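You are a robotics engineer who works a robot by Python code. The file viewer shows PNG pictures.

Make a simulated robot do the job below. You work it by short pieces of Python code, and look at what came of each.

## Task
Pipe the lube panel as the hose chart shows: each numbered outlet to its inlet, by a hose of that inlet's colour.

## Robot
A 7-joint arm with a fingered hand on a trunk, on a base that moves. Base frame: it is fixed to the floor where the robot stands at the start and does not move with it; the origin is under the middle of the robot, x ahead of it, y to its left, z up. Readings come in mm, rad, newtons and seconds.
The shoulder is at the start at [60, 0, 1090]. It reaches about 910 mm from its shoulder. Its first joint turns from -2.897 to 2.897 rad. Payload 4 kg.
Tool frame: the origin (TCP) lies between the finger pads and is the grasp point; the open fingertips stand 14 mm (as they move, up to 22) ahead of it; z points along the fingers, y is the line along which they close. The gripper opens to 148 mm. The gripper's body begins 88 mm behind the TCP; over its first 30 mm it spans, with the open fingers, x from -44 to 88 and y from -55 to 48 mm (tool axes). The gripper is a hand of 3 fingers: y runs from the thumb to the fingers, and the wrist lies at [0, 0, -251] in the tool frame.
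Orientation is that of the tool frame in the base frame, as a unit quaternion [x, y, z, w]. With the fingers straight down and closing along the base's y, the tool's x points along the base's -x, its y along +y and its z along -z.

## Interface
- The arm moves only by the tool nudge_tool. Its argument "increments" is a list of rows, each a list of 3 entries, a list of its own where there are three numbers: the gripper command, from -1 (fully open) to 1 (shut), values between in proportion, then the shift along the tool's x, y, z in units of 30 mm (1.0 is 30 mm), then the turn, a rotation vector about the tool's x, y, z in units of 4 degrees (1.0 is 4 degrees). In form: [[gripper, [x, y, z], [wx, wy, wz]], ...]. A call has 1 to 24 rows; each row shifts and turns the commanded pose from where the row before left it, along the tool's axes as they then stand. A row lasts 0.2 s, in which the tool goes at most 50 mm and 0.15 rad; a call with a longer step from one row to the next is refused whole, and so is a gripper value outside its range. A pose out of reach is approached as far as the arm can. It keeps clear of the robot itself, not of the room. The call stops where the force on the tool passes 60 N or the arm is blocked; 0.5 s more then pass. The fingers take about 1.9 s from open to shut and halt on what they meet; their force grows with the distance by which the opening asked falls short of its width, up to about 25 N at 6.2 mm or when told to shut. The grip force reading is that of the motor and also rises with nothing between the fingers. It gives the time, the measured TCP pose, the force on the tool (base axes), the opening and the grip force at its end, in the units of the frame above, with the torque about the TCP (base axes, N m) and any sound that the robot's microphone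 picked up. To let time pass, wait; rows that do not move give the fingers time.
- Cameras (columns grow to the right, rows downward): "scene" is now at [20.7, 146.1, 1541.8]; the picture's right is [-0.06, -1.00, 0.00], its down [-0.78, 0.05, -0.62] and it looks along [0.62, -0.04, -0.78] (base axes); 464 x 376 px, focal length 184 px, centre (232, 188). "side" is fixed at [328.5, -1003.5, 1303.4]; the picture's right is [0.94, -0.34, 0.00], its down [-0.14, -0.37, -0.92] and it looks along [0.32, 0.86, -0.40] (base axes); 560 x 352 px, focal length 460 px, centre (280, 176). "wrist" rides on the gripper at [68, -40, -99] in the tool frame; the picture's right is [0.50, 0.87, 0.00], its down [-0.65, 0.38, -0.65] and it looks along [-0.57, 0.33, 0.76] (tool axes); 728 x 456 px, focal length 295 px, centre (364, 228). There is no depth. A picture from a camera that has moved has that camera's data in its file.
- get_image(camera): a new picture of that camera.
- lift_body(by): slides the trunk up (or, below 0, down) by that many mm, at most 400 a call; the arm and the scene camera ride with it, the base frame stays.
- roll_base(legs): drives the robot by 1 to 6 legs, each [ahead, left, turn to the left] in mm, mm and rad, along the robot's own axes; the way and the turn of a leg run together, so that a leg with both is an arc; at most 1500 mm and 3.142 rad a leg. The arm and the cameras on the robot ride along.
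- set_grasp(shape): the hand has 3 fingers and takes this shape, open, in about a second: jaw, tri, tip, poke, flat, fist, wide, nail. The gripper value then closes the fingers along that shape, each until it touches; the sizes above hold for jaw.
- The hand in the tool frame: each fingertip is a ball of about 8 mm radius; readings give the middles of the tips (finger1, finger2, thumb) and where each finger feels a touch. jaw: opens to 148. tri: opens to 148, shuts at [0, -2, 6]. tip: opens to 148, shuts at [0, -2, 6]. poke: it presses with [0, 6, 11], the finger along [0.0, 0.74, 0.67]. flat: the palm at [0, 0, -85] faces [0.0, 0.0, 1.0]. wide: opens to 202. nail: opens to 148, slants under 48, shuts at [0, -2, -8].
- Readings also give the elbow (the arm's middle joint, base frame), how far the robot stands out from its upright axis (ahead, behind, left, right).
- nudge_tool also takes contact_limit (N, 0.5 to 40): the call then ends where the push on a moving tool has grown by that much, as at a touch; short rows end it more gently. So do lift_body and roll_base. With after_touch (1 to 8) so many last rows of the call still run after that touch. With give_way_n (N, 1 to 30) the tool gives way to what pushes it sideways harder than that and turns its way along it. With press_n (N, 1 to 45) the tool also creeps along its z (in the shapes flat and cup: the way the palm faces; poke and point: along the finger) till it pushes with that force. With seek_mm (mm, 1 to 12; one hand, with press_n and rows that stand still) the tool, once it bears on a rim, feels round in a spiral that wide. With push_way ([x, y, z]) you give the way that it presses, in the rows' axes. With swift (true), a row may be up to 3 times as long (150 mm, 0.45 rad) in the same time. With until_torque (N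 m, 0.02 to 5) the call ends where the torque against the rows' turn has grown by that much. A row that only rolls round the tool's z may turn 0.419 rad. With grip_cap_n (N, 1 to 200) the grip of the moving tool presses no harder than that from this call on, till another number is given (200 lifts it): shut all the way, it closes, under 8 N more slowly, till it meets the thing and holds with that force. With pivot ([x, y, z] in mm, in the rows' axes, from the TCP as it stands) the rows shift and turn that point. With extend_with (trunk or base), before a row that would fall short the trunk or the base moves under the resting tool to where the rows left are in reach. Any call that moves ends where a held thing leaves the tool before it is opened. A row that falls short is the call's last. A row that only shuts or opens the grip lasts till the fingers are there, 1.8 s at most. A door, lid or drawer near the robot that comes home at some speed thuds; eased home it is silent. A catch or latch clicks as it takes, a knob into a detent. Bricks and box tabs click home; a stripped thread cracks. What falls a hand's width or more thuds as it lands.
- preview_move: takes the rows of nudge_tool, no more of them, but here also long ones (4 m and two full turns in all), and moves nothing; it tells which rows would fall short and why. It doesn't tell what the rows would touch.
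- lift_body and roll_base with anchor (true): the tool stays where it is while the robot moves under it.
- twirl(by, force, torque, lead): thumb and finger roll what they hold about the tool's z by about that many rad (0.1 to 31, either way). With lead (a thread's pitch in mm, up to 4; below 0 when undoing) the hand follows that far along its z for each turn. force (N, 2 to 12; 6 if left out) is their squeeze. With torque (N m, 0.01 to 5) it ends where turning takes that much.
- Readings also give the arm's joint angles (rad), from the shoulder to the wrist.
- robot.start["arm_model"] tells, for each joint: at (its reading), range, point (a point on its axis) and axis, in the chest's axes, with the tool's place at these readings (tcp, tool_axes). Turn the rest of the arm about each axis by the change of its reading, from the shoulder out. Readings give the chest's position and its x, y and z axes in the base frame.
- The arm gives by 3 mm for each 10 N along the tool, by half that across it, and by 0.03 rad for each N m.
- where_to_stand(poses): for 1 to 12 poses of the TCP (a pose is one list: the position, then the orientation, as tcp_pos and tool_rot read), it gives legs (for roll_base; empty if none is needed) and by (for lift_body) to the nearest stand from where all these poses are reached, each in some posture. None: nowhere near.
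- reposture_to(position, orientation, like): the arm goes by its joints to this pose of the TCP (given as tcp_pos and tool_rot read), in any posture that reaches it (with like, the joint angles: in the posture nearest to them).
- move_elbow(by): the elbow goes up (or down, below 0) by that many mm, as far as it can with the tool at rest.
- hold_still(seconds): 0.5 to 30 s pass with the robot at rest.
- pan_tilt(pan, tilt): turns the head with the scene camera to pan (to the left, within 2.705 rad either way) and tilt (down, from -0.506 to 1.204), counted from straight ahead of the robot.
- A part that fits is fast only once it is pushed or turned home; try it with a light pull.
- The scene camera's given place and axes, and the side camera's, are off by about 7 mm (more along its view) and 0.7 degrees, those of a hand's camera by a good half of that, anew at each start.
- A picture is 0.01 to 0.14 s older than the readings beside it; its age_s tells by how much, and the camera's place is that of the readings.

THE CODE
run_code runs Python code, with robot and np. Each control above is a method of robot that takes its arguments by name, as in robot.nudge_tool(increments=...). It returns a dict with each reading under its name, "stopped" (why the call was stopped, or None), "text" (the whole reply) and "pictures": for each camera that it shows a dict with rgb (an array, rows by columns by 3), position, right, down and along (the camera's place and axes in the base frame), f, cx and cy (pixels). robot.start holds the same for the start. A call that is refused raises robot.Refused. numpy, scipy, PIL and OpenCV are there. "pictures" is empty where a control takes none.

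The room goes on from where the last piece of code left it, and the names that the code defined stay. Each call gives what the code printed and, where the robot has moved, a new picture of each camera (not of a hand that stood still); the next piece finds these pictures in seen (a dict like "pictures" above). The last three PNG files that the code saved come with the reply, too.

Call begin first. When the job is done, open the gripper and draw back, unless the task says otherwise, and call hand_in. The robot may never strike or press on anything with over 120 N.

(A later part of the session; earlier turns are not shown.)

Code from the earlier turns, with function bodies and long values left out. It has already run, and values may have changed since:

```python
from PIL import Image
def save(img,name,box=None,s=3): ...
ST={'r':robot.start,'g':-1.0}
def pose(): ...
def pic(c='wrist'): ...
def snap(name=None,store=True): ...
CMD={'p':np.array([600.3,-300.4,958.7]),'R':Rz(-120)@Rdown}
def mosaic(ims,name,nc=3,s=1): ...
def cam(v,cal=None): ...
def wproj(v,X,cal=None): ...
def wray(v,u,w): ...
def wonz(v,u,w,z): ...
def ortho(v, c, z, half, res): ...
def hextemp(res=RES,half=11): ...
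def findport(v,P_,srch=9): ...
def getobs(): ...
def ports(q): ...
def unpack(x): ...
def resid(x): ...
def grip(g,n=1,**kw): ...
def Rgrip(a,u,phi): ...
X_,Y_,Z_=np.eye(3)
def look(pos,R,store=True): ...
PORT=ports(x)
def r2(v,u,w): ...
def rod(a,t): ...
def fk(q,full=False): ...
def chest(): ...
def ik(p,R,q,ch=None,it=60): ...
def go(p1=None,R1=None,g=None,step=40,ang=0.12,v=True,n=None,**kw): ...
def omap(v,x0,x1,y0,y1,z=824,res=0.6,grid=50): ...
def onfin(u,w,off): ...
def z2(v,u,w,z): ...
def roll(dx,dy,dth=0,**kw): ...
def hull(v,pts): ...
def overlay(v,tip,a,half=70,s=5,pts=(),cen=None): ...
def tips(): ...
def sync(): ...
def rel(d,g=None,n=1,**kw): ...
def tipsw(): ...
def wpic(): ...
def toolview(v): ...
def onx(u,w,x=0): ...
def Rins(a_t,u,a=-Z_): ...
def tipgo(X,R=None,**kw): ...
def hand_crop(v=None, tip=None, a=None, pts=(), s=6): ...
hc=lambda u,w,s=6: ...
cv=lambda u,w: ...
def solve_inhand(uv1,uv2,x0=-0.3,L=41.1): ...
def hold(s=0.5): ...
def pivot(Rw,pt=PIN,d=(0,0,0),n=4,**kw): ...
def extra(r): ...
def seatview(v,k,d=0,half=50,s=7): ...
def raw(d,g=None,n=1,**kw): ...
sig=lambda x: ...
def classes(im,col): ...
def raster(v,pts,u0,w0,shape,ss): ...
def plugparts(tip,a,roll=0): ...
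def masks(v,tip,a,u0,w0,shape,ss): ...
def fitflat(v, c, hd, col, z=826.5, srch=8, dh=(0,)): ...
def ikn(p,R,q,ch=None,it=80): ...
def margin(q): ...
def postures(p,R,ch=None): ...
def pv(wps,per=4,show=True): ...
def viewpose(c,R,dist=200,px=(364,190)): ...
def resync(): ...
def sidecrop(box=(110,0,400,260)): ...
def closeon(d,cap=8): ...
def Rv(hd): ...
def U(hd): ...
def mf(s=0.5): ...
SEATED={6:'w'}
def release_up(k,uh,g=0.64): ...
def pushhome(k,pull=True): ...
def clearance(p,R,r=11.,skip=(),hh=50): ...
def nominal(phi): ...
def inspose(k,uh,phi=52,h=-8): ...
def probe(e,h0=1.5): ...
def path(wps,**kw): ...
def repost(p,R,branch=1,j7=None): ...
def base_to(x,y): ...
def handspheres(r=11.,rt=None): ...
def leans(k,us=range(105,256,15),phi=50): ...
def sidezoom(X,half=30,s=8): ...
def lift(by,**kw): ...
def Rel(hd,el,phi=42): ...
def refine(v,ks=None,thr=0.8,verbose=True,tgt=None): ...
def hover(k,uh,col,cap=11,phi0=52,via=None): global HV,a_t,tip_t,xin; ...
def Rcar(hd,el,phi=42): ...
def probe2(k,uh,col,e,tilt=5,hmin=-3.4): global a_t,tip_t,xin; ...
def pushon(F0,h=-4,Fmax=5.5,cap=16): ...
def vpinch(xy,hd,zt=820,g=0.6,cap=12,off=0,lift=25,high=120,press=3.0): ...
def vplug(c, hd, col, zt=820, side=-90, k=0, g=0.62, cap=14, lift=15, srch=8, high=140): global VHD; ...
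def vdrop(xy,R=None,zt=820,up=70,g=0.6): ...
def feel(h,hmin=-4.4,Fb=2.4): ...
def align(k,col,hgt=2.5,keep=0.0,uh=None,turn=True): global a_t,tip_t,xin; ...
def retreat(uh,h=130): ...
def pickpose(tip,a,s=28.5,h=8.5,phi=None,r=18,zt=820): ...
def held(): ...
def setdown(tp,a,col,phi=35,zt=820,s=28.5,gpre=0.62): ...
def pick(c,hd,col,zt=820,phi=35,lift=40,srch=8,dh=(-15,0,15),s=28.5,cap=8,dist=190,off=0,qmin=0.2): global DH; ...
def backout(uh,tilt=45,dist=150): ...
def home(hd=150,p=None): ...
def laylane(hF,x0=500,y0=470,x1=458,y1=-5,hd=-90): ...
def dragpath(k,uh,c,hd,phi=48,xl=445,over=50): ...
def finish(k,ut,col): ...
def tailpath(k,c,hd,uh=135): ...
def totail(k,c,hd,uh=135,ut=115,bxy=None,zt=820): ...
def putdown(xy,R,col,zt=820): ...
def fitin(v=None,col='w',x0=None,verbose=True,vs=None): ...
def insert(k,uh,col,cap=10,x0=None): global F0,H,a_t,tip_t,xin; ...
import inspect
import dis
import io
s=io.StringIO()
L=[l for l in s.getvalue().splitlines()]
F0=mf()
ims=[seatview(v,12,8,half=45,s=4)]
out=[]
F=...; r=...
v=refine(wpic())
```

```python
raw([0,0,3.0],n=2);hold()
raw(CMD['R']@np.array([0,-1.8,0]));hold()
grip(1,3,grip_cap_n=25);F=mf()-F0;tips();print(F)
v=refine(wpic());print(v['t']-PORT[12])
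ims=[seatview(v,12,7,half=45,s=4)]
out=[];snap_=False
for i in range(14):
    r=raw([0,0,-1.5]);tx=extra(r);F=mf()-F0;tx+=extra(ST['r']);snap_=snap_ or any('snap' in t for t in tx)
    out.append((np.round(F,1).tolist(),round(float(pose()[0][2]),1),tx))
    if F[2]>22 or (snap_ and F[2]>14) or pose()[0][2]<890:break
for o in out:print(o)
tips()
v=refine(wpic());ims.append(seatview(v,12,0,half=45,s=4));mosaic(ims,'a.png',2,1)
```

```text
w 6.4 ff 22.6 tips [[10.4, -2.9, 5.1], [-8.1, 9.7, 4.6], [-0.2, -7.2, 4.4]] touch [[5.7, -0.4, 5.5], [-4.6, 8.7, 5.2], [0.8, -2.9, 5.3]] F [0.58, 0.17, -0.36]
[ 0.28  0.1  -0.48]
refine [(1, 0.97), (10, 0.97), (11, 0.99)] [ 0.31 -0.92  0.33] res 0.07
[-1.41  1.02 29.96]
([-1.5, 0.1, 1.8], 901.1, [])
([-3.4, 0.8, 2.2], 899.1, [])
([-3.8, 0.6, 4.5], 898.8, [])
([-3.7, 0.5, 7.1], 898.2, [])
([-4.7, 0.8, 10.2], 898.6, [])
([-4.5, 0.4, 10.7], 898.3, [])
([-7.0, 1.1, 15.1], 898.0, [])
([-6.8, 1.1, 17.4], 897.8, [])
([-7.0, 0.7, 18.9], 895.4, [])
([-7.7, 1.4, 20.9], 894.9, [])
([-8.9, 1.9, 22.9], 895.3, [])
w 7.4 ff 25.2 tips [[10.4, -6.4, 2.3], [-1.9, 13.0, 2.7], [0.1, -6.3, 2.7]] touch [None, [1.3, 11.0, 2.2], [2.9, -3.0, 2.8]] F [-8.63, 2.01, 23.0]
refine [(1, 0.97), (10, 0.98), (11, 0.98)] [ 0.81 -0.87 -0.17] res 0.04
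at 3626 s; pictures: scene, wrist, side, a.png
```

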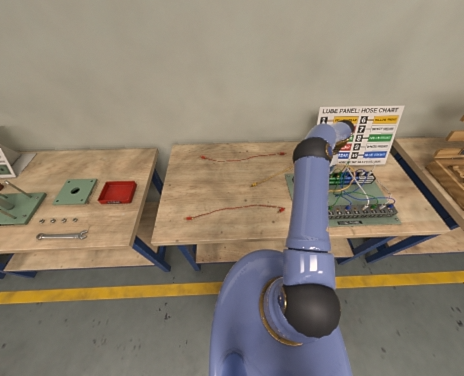

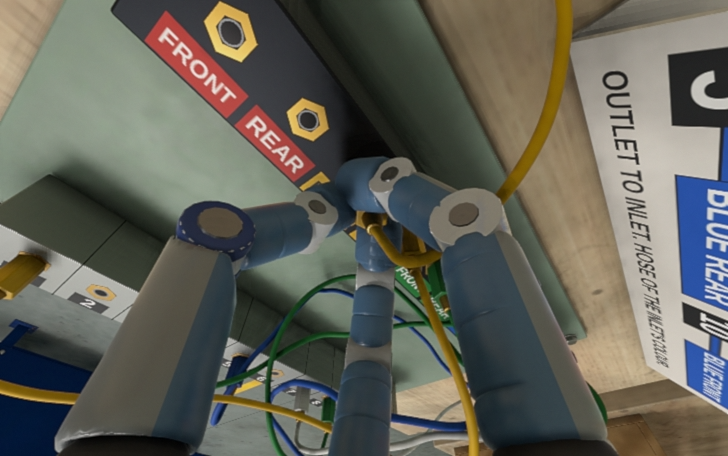

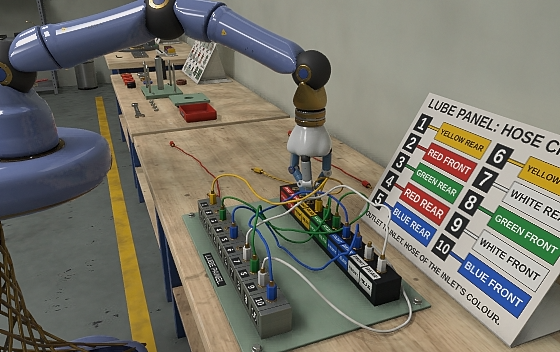

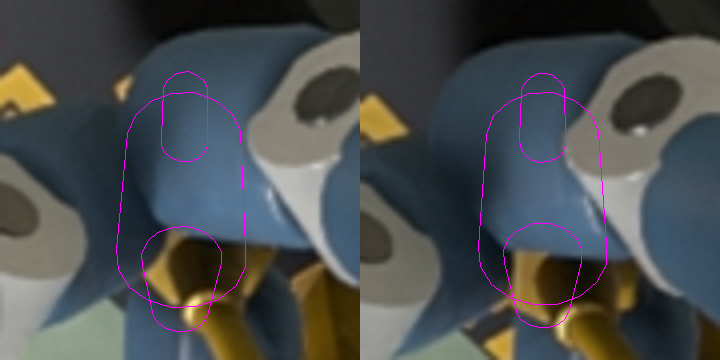

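```python
for i in range(12):
    raw([0,0,2.0]);F=mf()-F0
    if F[2]<2.0:break
print(F,pose()[0])
grip(0.62,3);hold();sync();tips()
v1=refine(wpic());print(v1['t']-PORT[12])
ims=[seatview(v1,12,7,half=50,s=5)]
s1=robot.get_image(camera='side')['pictures']['side']['rgb']
mosaic(ims,'a.png',2,1)
Image.fromarray(s1).crop((280,165,350,235)).resize((700,700),Image.BICUBIC).save('b.png')
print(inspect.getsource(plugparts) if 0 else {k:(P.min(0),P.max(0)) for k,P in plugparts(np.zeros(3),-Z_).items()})
```

```text
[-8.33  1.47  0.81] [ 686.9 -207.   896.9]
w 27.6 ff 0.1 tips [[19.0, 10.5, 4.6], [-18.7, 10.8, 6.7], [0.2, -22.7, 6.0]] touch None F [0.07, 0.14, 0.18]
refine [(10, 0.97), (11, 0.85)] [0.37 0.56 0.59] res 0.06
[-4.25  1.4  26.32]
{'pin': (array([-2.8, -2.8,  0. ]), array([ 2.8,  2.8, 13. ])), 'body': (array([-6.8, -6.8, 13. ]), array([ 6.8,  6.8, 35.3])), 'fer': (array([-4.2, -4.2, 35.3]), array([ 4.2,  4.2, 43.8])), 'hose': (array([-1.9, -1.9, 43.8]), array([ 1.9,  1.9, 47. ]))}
at 3634 s; pictures: scene, wrist, side, a.png, b.png
```

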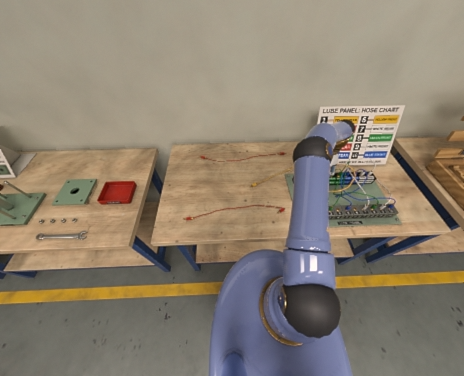

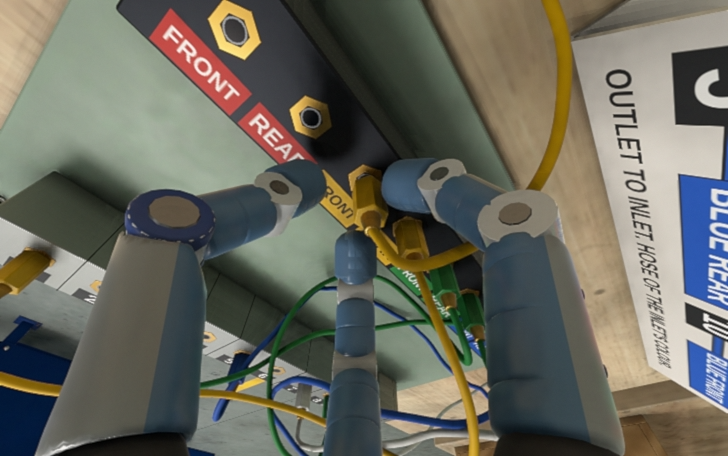

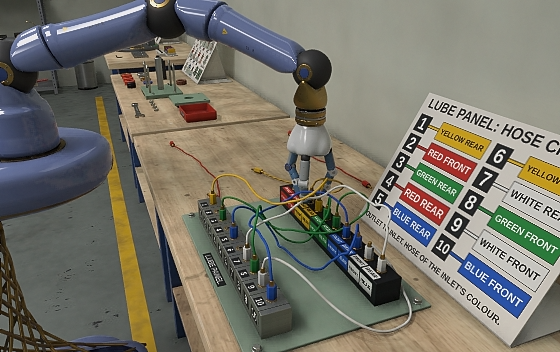

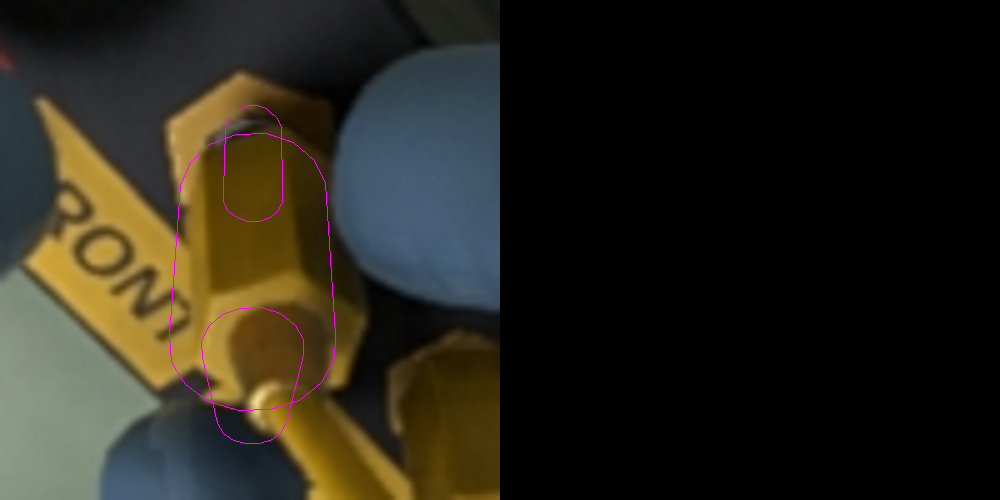

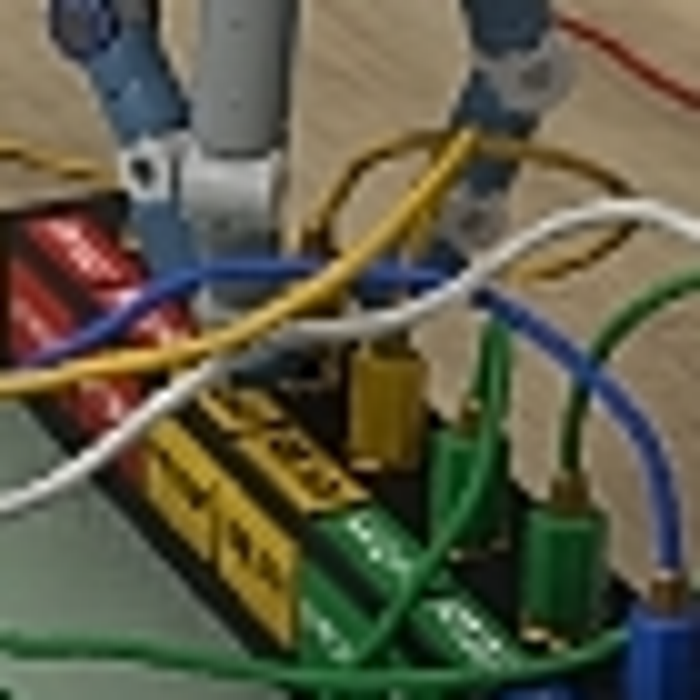

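```python
def circ():
    T=np.array(ST['r']['fingertips'])[:,:2];A=2*(T[1:]-T[0]);b=(T[1:]**2).sum(1)-(T[0]**2).sum()
    c=np.linalg.solve(A,b);return c,np.linalg.norm(T[0]-c),np.degrees(np.arctan2(*(T-c).T[::-1]))
v=v1
e=v['t']+v['R']@np.array([0,0.8,0])-PORT[12]
go(CMD['p']+[-e[0],-e[1],30.5-e[2]],Rv(115),v=False,n=2);hold()
v=refine(wpic());e=v['t']+v['R']@np.array([0,0.8,0])-PORT[12];print(e)
if np.abs(e[:2]).max()>0.6: raw([-e[0],-e[1],0]);hold()
F0=mf()
grip(1,6,grip_cap_n=6);F=mf()-F0;tips();print(F,circ())
grip(1,3,grip_cap_n=14);F=mf()-F0;tips();print(F,circ())
v=refine(wpic());print(v['t']-PORT[12],v['R'].T@(PORT[12]+[0,0,24]-v['t']))
mosaic([seatview(v,12,4,half=45,s=6)],'a.png',1,1)
```

```text
refine [(10, 0.97), (11, 0.97)] [-0.55 -0.35  1.16] res 0.05
[ 3.46 -0.03 29.69]
w 7.8 ff 6.0 tips [[12.1, 5.3, 6.0], [-11.5, 5.8, 6.0], [-0.5, -12.0, 6.0]] touch [[5.9, 5.1, 6.2], [-7.3, 3.3, 7.7], [0.5, -5.3, 6.9]] F [-0.61, -0.85, 0.15]
[-0.7  -0.97  0.08] (array([0.2 , 0.73]), np.float64(12.749268556332733), array([ 21.  , 156.57, -93.14]))
w 7.2 ff 14.1 tips [[11.1, 7.5, 6.5], [-11.3, 5.6, 5.5], [-0.8, -10.1, 5.1]] touch [[5.6, 5.3, 6.2], [-6.6, 3.5, 5.7], [1.0, -4.9, 5.4]] F [-0.16, -0.55, -0.09]
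[-0.25 -0.67 -0.16] (array([0.29, 1.99]), np.float64(12.136856499035167), array([ 27.01, 162.69, -95.14]))
refine [(1, 0.97), (10, 0.98), (11, 0.99)] [ 0.53  0.11 -0.16] res 0.05
[ 0.21  0.65 29.17] [-0.47  0.52  5.17]
at 3641 s; pictures: scene, wrist, side, a.png
```

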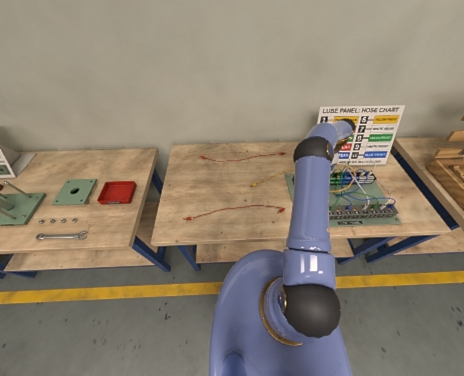

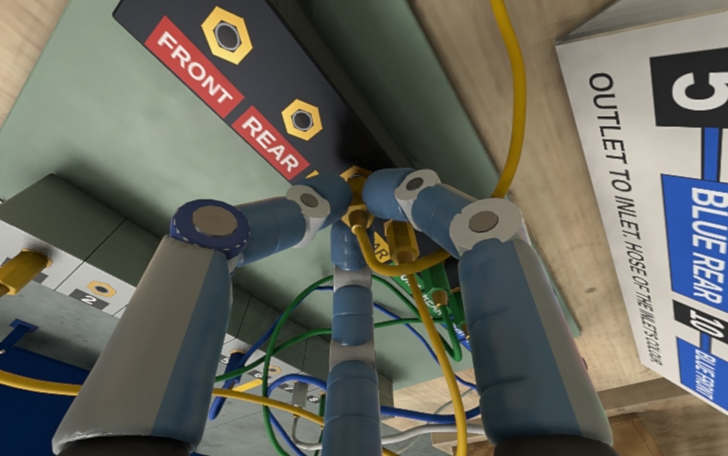

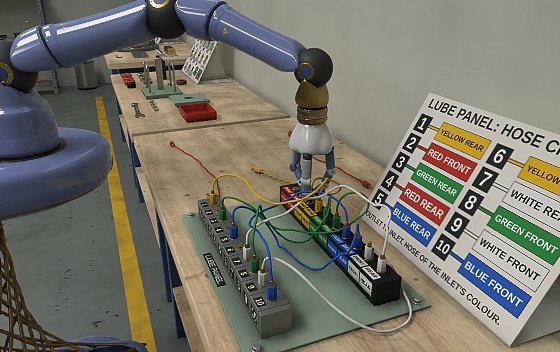

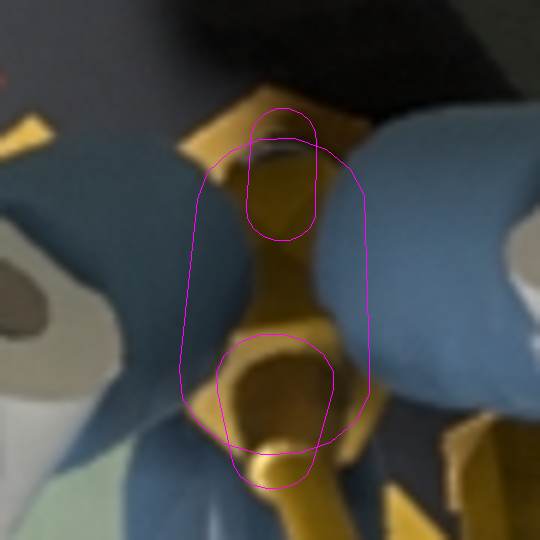

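```python
def pushnull(F0,Fmax=20,capmax=22):
    out=[];snap_=False;F=mf()-F0;z0=pose()[0][2];cap=14
    for i in range(16):
        d=np.clip(F[:2]*0.25,-0.6,0.6)*(np.abs(F[:2])>0.8)
        cap=float(np.clip(F[2]*1.3+4,14,capmax))
        r=raw([d[0],d[1],-1.5],grip_cap_n=cap);tx=extra(r);F=mf()-F0;tx+=extra(ST['r']);snap_=snap_ or any('snap' in t for t in tx)
        c,rr,an=circ()
        out.append((np.round(F,1).tolist(),round(float(pose()[0][2]-z0),1),np.round(c,1).tolist(),np.round(an).tolist(),tx))
        if F[2]>Fmax or (snap_ and F[2]>14) or np.linalg.norm(F[:2])>4.5 or pose()[0][2]-z0<-10:break
    for o in out:print(o)
    return snap_
sn=pushnull(F0);tips()
v=refine(wpic());print(v['t']-PORT[12])
mosaic([seatview(v,12,0,half=45,s=6)],'a.png',1,1)
```

```text
([-0.5, -0.5, 0.3], -0.1, [0.3, 2.0], [27.0, 163.0, -95.0], [])
([-0.9, 0.0, 3.6], -2.1, [-0.7, 1.6], [28.0, 167.0, -91.0], [])
([0.2, -0.4, 5.2], -0.8, [-1.1, 1.3], [30.0, 165.0, -88.0], [])
([-0.3, 0.1, 8.2], -3.9, [-1.1, 1.3], [30.0, 165.0, -88.0], [])
([-0.0, 0.0, 8.8], -4.1, [-1.3, 1.1], [27.0, 164.0, -87.0], [])
([0.2, -0.1, 10.4], -3.7, [-1.7, 1.6], [27.0, 173.0, -85.0], [])
([-0.0, 0.2, 11.7], -4.1, [-2.0, 1.3], [32.0, 171.0, -84.0], [])
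([-0.3, 0.2, 8.8], -7.3, [-2.0, 1.3], [32.0, 171.0, -84.0], ['heard: snap'])
([0.5, -0.2, 9.4], -6.9, [-2.0, 1.3], [32.0, 171.0, -84.0], [])
([0.0, 0.5, 12.6], -7.1, [-2.0, 1.3], [32.0, 171.0, -84.0], [])
([0.4, 1.3, 14.6], -8.9, [-2.0, 1.3], [32.0, 171.0, -84.0], [])
w 8.2 ff 20.5 tips [[7.7, 7.5, 5.3], [-13.4, 3.1, 6.1], [-0.8, -10.1, 5.1]] touch [[3.6, 4.7, 5.1], [-8.3, 0.0, 6.7], [-0.8, -4.8, 4.6]] F [0.44, 1.39, 14.64]
refine [(1, 0.97), (10, 0.97), (11, 0.98)] [-0.75 -0.08  0.22] res 0.05
[ 0.33  1.37 20.65]
at 3652 s; pictures: scene, wrist, side, a.png
```

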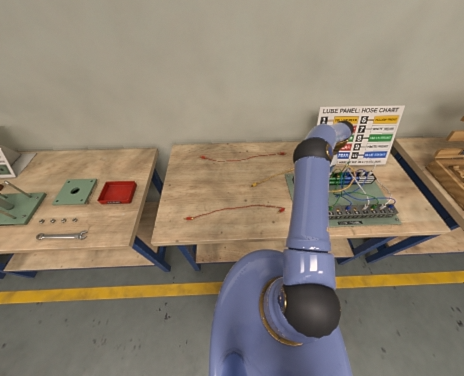

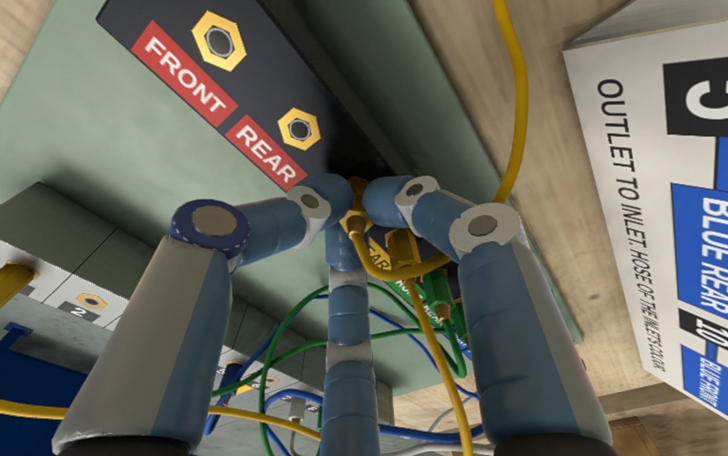

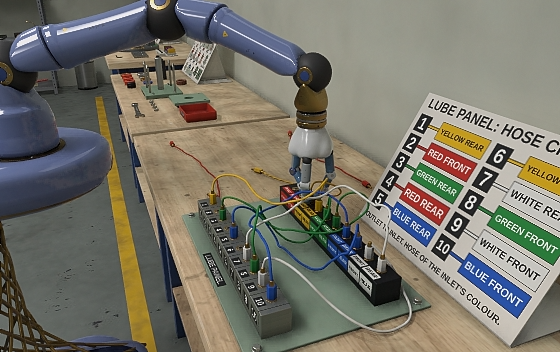

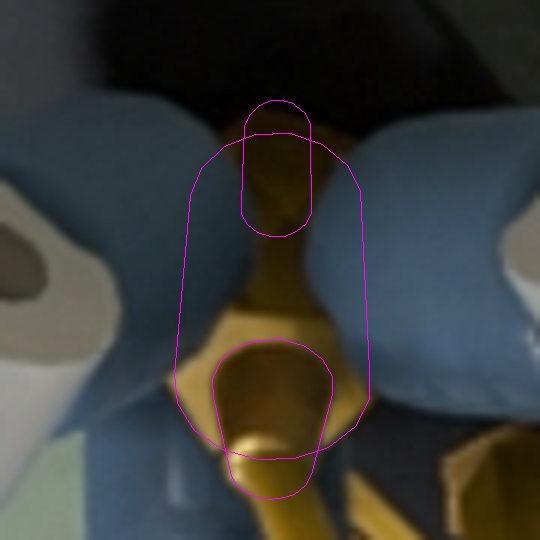

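```python
def pulltest(F0,k):
    z0=pose()[0][2]
    for i in range(14):
        raw([0,0,2.0]);F=mf()-F0
        if F[2]<-2.5:break
    print('  pull',F,round(pose()[0][2]-z0,1));raw([0,0,-1.5]);grip(0.66,3);hold();sync()
    v=refine(wpic());return seatview(v,k,0,half=45,s=5)
im=pulltest(F0,12);mosaic([im],'a.png',1,1)
SEATED[12]='y'
def pushhome2(k,uh):
    for i in range(2):
        v=refine(wpic());e=v['t']+v['R']@np.array([0,0.8,0])-PORT[k]
        if i==0: ims=[seatview(v,k,4,half=45,s=4)];raw([-e[0],-e[1],30.5-e[2]],n=2);hold()
        elif np.abs(e[:2]).max()>0.6: raw([-e[0],-e[1],0]);hold()
    F0=mf();grip(1,6,grip_cap_n=6);grip(1,3,grip_cap_n=14);tips();print(circ())
    sn=pushnull(F0);ims.append(pulltest(F0,k));print('SNAP' if sn else 'NO SNAP');return sn,ims
go(PORT[12]+[0,0,32],Rv(115),v=False);resync()
```

```text
pull [ 0.63  0.3  -3.14] 2.9
refine [(10, 0.98), (11, 0.9)] [ 0.35  1.09 -0.57] res 0.09
at 3663 s; pictures: scene, wrist, side, a.png
```

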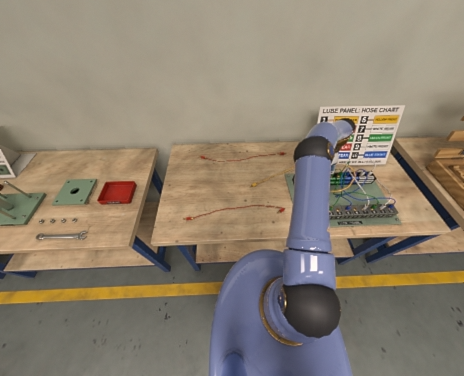

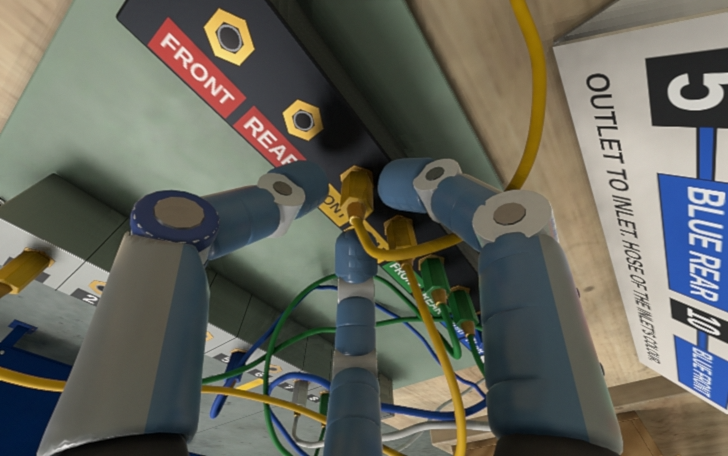

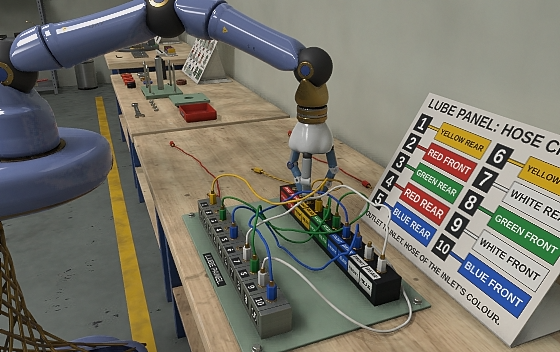

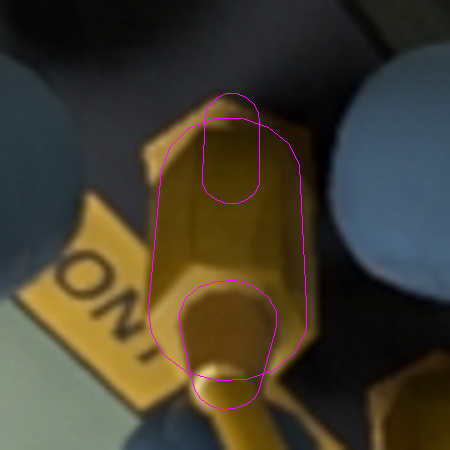

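```python
ok=backout(112);print(ok)
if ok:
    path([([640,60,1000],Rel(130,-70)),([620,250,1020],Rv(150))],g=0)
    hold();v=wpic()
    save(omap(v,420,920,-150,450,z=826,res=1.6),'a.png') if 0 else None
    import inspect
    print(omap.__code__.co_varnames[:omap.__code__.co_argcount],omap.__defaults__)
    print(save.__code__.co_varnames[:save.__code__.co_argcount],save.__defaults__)
```

```text
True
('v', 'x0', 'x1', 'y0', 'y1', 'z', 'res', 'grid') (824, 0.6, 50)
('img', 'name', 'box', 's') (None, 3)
at 3676 s; pictures: scene, wrist, side
```

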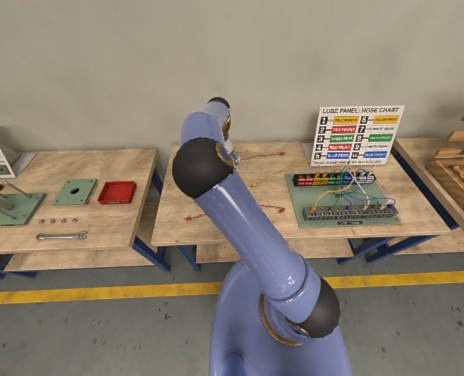

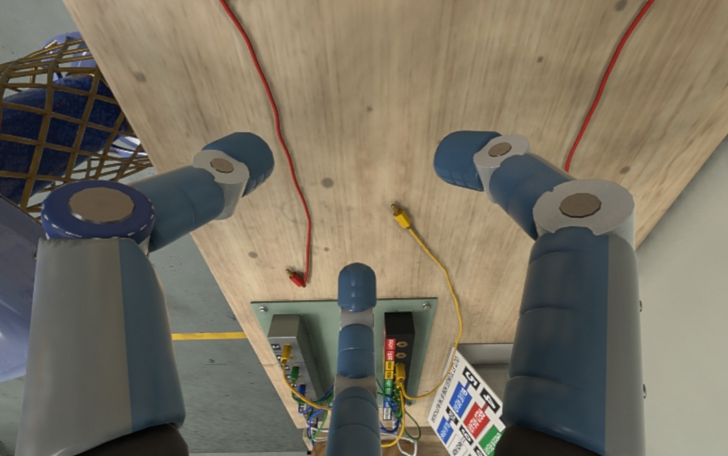

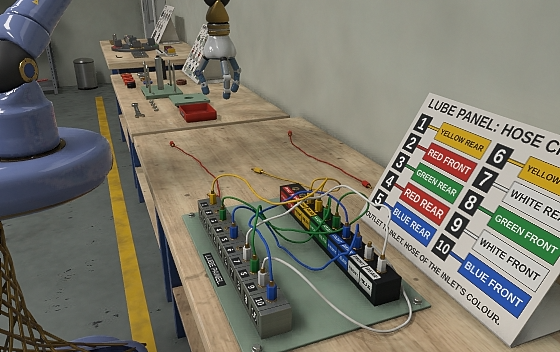

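```python
im=omap(v,450,900,-150,300,z=826,res=0.5)
Image.fromarray(np.array(im)).save('a.png')
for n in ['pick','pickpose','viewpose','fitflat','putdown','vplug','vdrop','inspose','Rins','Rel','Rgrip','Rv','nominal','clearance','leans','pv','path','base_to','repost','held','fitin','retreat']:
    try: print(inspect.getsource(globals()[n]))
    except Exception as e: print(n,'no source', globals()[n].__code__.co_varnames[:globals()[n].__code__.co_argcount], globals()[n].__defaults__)
```

```text
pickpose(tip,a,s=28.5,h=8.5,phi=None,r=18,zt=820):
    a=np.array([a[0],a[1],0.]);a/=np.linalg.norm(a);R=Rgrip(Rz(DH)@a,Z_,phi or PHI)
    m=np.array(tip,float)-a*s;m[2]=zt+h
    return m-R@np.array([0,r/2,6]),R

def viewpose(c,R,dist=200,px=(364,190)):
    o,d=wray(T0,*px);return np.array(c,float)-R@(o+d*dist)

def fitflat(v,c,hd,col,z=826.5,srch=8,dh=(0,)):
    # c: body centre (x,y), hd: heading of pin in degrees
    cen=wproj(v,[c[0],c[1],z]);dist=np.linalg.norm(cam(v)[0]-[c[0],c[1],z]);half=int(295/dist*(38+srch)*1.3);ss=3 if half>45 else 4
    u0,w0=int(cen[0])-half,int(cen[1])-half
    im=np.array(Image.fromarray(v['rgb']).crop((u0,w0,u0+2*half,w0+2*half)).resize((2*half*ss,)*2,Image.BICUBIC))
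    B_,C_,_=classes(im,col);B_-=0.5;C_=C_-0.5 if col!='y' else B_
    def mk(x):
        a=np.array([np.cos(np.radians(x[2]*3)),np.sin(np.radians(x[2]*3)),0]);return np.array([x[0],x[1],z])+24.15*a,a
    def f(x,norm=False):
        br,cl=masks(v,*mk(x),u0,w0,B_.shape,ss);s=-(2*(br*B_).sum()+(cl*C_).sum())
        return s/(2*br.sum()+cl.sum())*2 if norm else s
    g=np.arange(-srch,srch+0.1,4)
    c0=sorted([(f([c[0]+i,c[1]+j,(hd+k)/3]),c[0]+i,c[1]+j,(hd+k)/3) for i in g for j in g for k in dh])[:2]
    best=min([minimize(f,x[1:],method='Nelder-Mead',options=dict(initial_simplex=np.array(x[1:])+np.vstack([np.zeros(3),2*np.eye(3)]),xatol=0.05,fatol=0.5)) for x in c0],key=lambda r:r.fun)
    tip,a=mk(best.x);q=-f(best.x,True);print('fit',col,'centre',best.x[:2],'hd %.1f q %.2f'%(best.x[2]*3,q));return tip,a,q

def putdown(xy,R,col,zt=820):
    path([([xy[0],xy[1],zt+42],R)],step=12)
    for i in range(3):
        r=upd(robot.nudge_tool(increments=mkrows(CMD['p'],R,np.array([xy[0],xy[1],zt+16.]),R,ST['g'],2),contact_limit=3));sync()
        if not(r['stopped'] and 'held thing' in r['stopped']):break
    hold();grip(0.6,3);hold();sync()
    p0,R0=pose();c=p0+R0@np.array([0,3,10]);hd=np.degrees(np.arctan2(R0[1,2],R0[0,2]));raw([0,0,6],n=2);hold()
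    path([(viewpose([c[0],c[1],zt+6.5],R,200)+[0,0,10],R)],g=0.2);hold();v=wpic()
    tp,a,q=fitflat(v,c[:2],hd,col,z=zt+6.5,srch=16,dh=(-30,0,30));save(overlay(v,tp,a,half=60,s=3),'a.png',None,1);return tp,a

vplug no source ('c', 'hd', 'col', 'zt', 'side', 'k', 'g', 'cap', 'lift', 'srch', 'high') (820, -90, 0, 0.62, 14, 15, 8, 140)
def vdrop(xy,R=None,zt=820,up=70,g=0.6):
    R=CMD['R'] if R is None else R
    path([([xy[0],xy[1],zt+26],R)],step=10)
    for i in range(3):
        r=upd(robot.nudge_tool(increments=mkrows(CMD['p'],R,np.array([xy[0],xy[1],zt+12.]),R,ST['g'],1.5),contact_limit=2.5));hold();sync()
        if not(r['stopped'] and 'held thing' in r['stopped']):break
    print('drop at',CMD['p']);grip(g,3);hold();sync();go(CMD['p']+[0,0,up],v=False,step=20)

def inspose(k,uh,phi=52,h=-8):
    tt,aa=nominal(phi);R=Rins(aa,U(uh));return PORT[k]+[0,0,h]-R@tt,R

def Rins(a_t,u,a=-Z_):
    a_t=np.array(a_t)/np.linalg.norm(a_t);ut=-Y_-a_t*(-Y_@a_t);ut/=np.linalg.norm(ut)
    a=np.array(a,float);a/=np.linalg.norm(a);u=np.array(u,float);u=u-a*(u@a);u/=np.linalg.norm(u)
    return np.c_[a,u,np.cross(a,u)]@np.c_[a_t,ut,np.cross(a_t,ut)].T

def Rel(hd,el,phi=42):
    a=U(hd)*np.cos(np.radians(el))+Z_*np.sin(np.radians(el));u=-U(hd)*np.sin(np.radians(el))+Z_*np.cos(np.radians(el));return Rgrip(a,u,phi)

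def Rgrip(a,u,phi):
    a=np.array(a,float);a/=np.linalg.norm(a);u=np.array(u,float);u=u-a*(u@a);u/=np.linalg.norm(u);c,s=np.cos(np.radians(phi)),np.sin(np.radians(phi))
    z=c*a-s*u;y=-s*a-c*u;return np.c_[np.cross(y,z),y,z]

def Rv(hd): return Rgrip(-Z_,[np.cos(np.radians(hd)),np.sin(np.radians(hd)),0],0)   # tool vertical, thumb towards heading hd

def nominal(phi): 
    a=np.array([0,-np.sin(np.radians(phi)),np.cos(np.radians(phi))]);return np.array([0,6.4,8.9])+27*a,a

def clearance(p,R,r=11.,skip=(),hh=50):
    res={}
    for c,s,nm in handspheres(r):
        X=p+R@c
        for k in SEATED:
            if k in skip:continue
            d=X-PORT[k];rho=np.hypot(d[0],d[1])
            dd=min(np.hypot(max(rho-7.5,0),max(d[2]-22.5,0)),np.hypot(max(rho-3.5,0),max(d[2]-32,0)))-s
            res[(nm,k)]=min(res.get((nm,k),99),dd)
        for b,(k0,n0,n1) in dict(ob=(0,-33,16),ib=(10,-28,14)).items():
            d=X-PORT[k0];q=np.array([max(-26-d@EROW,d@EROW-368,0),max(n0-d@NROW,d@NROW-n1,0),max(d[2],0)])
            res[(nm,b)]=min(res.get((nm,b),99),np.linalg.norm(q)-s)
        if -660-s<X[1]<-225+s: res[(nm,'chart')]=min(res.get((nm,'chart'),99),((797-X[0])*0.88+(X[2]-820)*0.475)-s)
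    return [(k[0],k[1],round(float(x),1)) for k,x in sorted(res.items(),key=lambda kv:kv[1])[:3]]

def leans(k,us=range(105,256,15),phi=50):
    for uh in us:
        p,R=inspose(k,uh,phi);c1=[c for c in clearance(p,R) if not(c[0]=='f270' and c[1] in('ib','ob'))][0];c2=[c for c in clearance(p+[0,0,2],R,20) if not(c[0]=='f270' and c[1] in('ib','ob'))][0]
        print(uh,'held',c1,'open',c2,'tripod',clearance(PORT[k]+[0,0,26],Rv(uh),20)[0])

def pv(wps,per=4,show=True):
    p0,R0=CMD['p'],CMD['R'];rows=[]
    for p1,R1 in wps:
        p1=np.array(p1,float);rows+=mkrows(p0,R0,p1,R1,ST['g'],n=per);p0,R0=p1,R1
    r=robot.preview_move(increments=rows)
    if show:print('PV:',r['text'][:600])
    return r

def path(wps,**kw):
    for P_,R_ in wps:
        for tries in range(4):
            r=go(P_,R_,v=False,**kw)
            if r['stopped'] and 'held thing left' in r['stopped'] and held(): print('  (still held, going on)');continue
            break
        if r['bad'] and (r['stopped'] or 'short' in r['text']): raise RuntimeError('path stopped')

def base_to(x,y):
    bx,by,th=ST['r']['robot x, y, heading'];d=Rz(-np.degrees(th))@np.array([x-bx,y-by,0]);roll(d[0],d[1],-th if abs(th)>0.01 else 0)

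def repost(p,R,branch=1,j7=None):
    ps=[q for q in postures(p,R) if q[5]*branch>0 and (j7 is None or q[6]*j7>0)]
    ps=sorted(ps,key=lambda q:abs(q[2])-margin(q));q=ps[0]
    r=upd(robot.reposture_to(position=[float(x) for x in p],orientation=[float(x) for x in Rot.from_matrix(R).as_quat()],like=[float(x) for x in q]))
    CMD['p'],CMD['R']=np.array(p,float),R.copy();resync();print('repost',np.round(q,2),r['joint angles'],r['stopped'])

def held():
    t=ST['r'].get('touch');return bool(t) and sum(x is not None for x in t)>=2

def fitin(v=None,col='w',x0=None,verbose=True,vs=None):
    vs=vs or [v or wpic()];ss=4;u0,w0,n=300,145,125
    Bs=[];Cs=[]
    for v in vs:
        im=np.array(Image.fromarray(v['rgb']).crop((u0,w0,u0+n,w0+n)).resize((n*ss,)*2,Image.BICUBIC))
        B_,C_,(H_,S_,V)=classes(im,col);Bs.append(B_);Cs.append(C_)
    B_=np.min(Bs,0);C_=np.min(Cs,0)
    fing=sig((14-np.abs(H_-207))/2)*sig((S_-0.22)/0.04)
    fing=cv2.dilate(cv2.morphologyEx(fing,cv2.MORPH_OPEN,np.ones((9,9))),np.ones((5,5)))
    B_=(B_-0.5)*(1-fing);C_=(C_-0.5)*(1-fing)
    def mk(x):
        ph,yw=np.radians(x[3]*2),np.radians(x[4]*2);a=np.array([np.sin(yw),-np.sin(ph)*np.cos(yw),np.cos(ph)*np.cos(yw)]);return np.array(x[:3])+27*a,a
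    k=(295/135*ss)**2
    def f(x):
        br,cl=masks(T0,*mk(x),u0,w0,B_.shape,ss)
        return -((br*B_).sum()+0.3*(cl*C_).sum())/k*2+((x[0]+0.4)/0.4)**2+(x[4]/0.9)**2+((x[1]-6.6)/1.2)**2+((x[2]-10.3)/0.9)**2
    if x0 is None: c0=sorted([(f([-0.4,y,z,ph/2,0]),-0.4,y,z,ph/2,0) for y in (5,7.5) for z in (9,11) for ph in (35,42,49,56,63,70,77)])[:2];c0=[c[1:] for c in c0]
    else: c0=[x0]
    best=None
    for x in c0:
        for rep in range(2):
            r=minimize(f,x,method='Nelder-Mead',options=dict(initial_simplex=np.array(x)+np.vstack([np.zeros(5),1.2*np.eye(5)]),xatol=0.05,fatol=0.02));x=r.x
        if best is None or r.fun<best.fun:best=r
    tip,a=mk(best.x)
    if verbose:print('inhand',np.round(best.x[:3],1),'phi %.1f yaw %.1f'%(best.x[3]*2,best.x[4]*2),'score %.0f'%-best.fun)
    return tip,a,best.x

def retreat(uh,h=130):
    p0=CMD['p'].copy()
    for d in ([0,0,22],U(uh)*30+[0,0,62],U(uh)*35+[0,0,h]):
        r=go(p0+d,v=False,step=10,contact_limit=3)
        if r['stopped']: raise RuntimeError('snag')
at 3676 s; pictures: a.png
```

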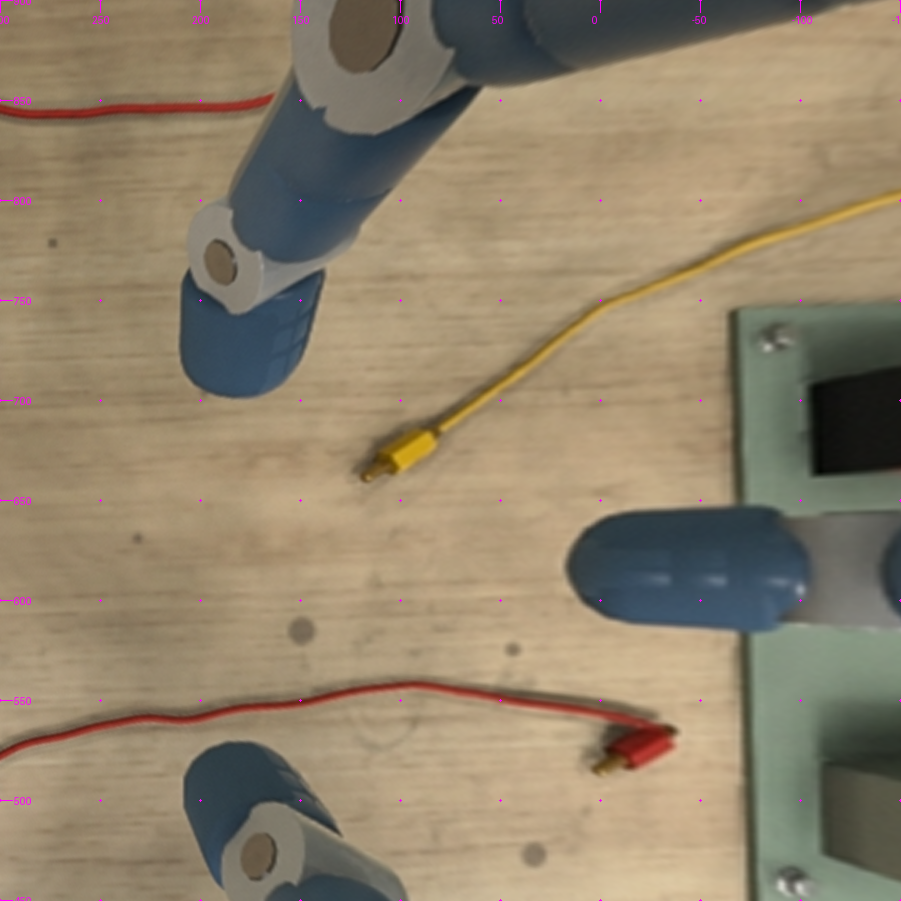

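```python
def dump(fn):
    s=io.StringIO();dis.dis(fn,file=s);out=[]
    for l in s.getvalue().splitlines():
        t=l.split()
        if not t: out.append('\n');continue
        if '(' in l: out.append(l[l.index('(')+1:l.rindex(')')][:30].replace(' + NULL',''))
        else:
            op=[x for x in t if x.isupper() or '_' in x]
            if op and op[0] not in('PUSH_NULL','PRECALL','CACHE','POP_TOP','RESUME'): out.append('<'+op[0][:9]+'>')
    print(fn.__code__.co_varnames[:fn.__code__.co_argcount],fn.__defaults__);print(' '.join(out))
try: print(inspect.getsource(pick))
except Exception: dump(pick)
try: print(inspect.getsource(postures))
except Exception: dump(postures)
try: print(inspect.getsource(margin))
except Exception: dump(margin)
tp,a,q=fitflat(v,[674,94],122,'y',srch=8,dh=(-10,0,10))
```

```text
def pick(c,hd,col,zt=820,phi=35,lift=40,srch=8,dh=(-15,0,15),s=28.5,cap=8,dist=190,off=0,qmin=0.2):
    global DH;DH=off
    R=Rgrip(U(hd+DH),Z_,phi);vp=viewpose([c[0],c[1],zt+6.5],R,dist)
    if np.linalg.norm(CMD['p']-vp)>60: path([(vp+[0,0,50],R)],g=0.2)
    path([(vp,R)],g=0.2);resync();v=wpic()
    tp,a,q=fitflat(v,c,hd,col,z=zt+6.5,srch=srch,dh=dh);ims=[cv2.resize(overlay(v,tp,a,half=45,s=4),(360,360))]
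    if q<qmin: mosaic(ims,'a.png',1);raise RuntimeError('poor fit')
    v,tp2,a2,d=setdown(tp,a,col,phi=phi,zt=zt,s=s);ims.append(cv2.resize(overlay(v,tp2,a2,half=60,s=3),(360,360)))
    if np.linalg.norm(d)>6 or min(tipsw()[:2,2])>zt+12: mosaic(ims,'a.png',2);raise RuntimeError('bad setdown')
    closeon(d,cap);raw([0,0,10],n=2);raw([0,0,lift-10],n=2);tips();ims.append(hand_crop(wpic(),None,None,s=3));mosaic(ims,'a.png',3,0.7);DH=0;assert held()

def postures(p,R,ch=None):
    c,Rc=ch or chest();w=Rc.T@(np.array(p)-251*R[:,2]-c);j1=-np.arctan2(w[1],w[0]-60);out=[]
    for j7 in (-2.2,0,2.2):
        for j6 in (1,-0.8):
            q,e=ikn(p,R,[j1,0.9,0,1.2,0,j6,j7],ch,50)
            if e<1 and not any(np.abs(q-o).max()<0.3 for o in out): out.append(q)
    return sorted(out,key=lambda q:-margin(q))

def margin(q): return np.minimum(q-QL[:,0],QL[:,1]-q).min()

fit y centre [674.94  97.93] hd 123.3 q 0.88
at 3676 s; pictures: none, as the robot has not moved
```

```python
c0,Rc0=chest();b0=np.array(ST['r']['robot x, y, heading'][:2]);print(c0,b0)
def chk(p,R,bx,by,dz=0):
    ch=(c0+np.r_[np.array([bx,by])-b0,dz],Rc0);ps=[q for q in postures(p,R,ch) if q[5]>0]
    return (round(margin(ps[0]),2),np.round(ps[0],1).tolist()) if ps else None
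for off in (0,-13):
    DH=off;p,R=pickpose(tp,a,phi=35);vp=viewpose([675,98,826.5],R,190);DH=0
    print('off',off,p,'wrist',p-251*R[:,2])
    for bx,by in ((78,60),(78,-60),(78,-150),(78,200),(20,-150)):
        print('  ',bx,by,chk(p,R,bx,by),chk(vp,R,bx,by))
leans(5,range(165,211,10))
print(PORT[5],np.linalg.norm(PORT[5]-PORT[12]))
```

```text
[  78.4   58.6 1140.5] [77.4 61.2]
off 0 [677.2   94.51 839.31] wrist [790.12 -77.31 983.28]
   78 60 None None
   78 -60 None None
   78 -150 None None
   78 200 None None
   20 -150 None None
off -13 [677.25  94.53 839.31] wrist [748.63 -98.29 983.28]
   78 60 (np.float64(0.41), [0.3, 1.5, 0.2, 0.7, 0.5, 1.6, 0.8]) None
   78 -60 (np.float64(0.6), [0.1, 1.4, 0.2, 0.9, 0.7, 1.4, 0.8]) (np.float64(0.41), [0.1, 1.5, 0.2, 0.5, 0.6, 1.6, 1.0])
   78 -150 (np.float64(0.64), [-0.0, 1.4, 0.2, 0.8, 0.8, 1.3, 0.9]) (np.float64(0.52), [0.0, 1.5, 0.2, 0.6, 0.7, 1.5, 1.1])
   78 200 None None
   20 -150 None None
165 held ('f30', 4, 0.9) open ('f30', 4, 0.2) tripod ('f150', 6, -2.7)
175 held ('f30', 4, 2.9) open ('f30', 4, -0.1) tripod ('f150', 6, 2.1)
185 held ('f150', 6, 4.0) open ('f150', 6, 0.4) tripod ('f30', 4, 3.6)
195 held ('f150', 6, 1.5) open ('f150', 6, -0.2) tripod ('f30', 4, -0.7)
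205 held ('f150', 6, 0.7) open ('f150', 6, 1.6) tripod ('f30', 4, -5.6)
[ 504.47 -329.54  870.3 ] 221.22150829484042
at 3676 s; pictures: none, as the robot has not moved
```

```python
base_to(78,-100);sync();print(ST['r']['robot x, y, heading'],CMD['p'])
DH=-13;p,R=pickpose(tp,a,phi=35);vp=viewpose([675,98,826.5],R,190);DH=0
r=pv([(vp+[0,0,50],R),(vp,R),(p,R)],per=5)
if 'every row' in r['text']: pick([675,98],123,'y',off=-13)
```

```text
rolled [80.5, -105.4, -0.008] [77.6, -101.5, 1141.7] None []
[80.5, -105.4, -0.008] [ 619.6   89.4 1019.2]
PV: every row is in reach
fingertips at the last pose, as now bent (base frame): [[715.0, 101.0, 819.0], [643.0, 74.0, 818.0], [666.0, 124.0, 874.0]]
fit y centre [672.48  96.47] hd 123.7 q 0.80
finger z [828.93 828.93] dz -0.3 [[22.3, 18.5, 10.9], None, None]
fit y centre [673.74  96.69] hd 123.3 q 0.86
correction [1.34 0.79 0.  ] dh -0.3
w 15.1 ff 8.1 tips [[12.4, 2.7, 3.4], [-12.2, 2.9, 4.6], [-0.1, -9.2, 2.5]] touch [[8.2, 6.6, 4.6], [-8.3, 4.5, 5.8], [-0.2, -2.8, 7.0]] F [0.79, -0.4, 1.28]
   z [830.73 829.9  841.02]
w 14.9 ff 8.0 tips [[11.1, 2.4, 3.4], [-11.6, 2.6, 4.6], [-0.3, -7.6, 3.0]] touch [[6.5, 6.6, 7.2], [-6.5, 4.7, 8.4], None] F [-0.2, 1.2, 0.6]
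at 3715 s; pictures: scene, wrist, side, a.png
```

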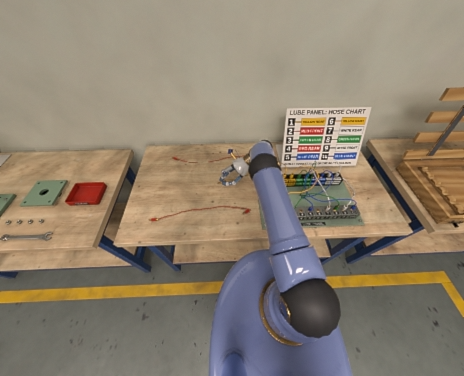

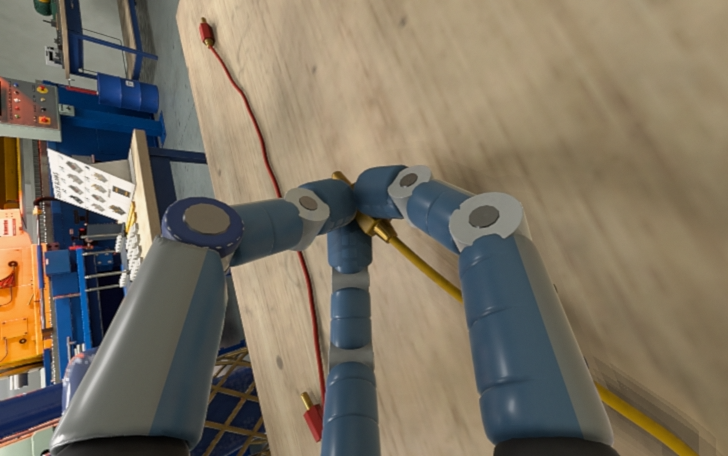

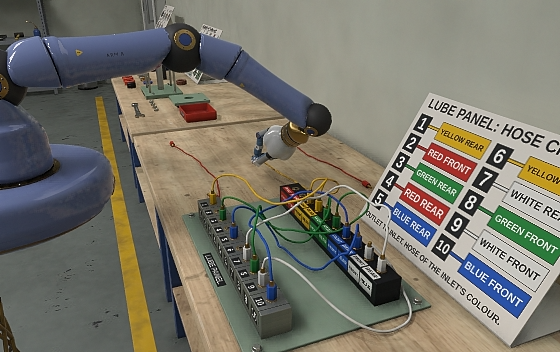

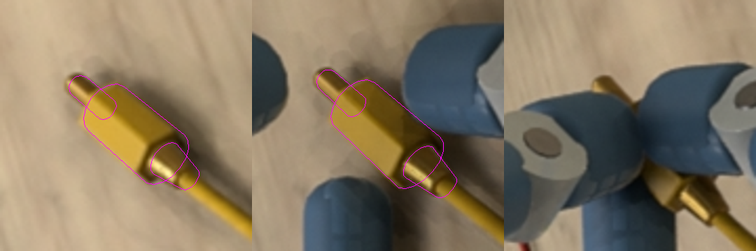

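```python
grip(1,2,grip_cap_n=10);tips()
v=wpic();tip_t,a_t,xin=fitin(v,'y');im0=hand_crop(v,tip_t,a_t,s=3)
path([([630,50,900],Rel(108,-15)),([590,-20,930],Rel(110,-40))],step=20);hold();tips()
v=wpic();tip_t,a_t,xin=fitin(v,'y');mosaic([im0,hand_crop(v,tip_t,a_t,s=3)],'a.png',2,1)
```

```text
w 14.6 ff 9.9 tips [[10.7, 1.3, 3.0], [-11.0, 4.1, 3.5], [-0.1, -7.1, 1.9]] touch [[6.4, 4.7, 6.7], [-5.7, 5.2, 8.3], None] F [-0.22, -0.11, -0.1]
inhand [-0.8  6.6  9.2] phi 41.2 yaw -2.6 score 68
w 14.6 ff 10.1 tips [[10.7, 1.2, 2.7], [-11.0, 4.1, 3.5], [-0.1, -7.1, 1.9]] touch [[5.5, 2.8, 6.3], [-5.7, 4.4, 7.8], None] F [-0.46, -0.44, -0.73]
inhand [-0.8  6.5  9.5] phi 45.4 yaw -2.6 score 65
at 3720 s; pictures: scene, wrist, side, a.png
```

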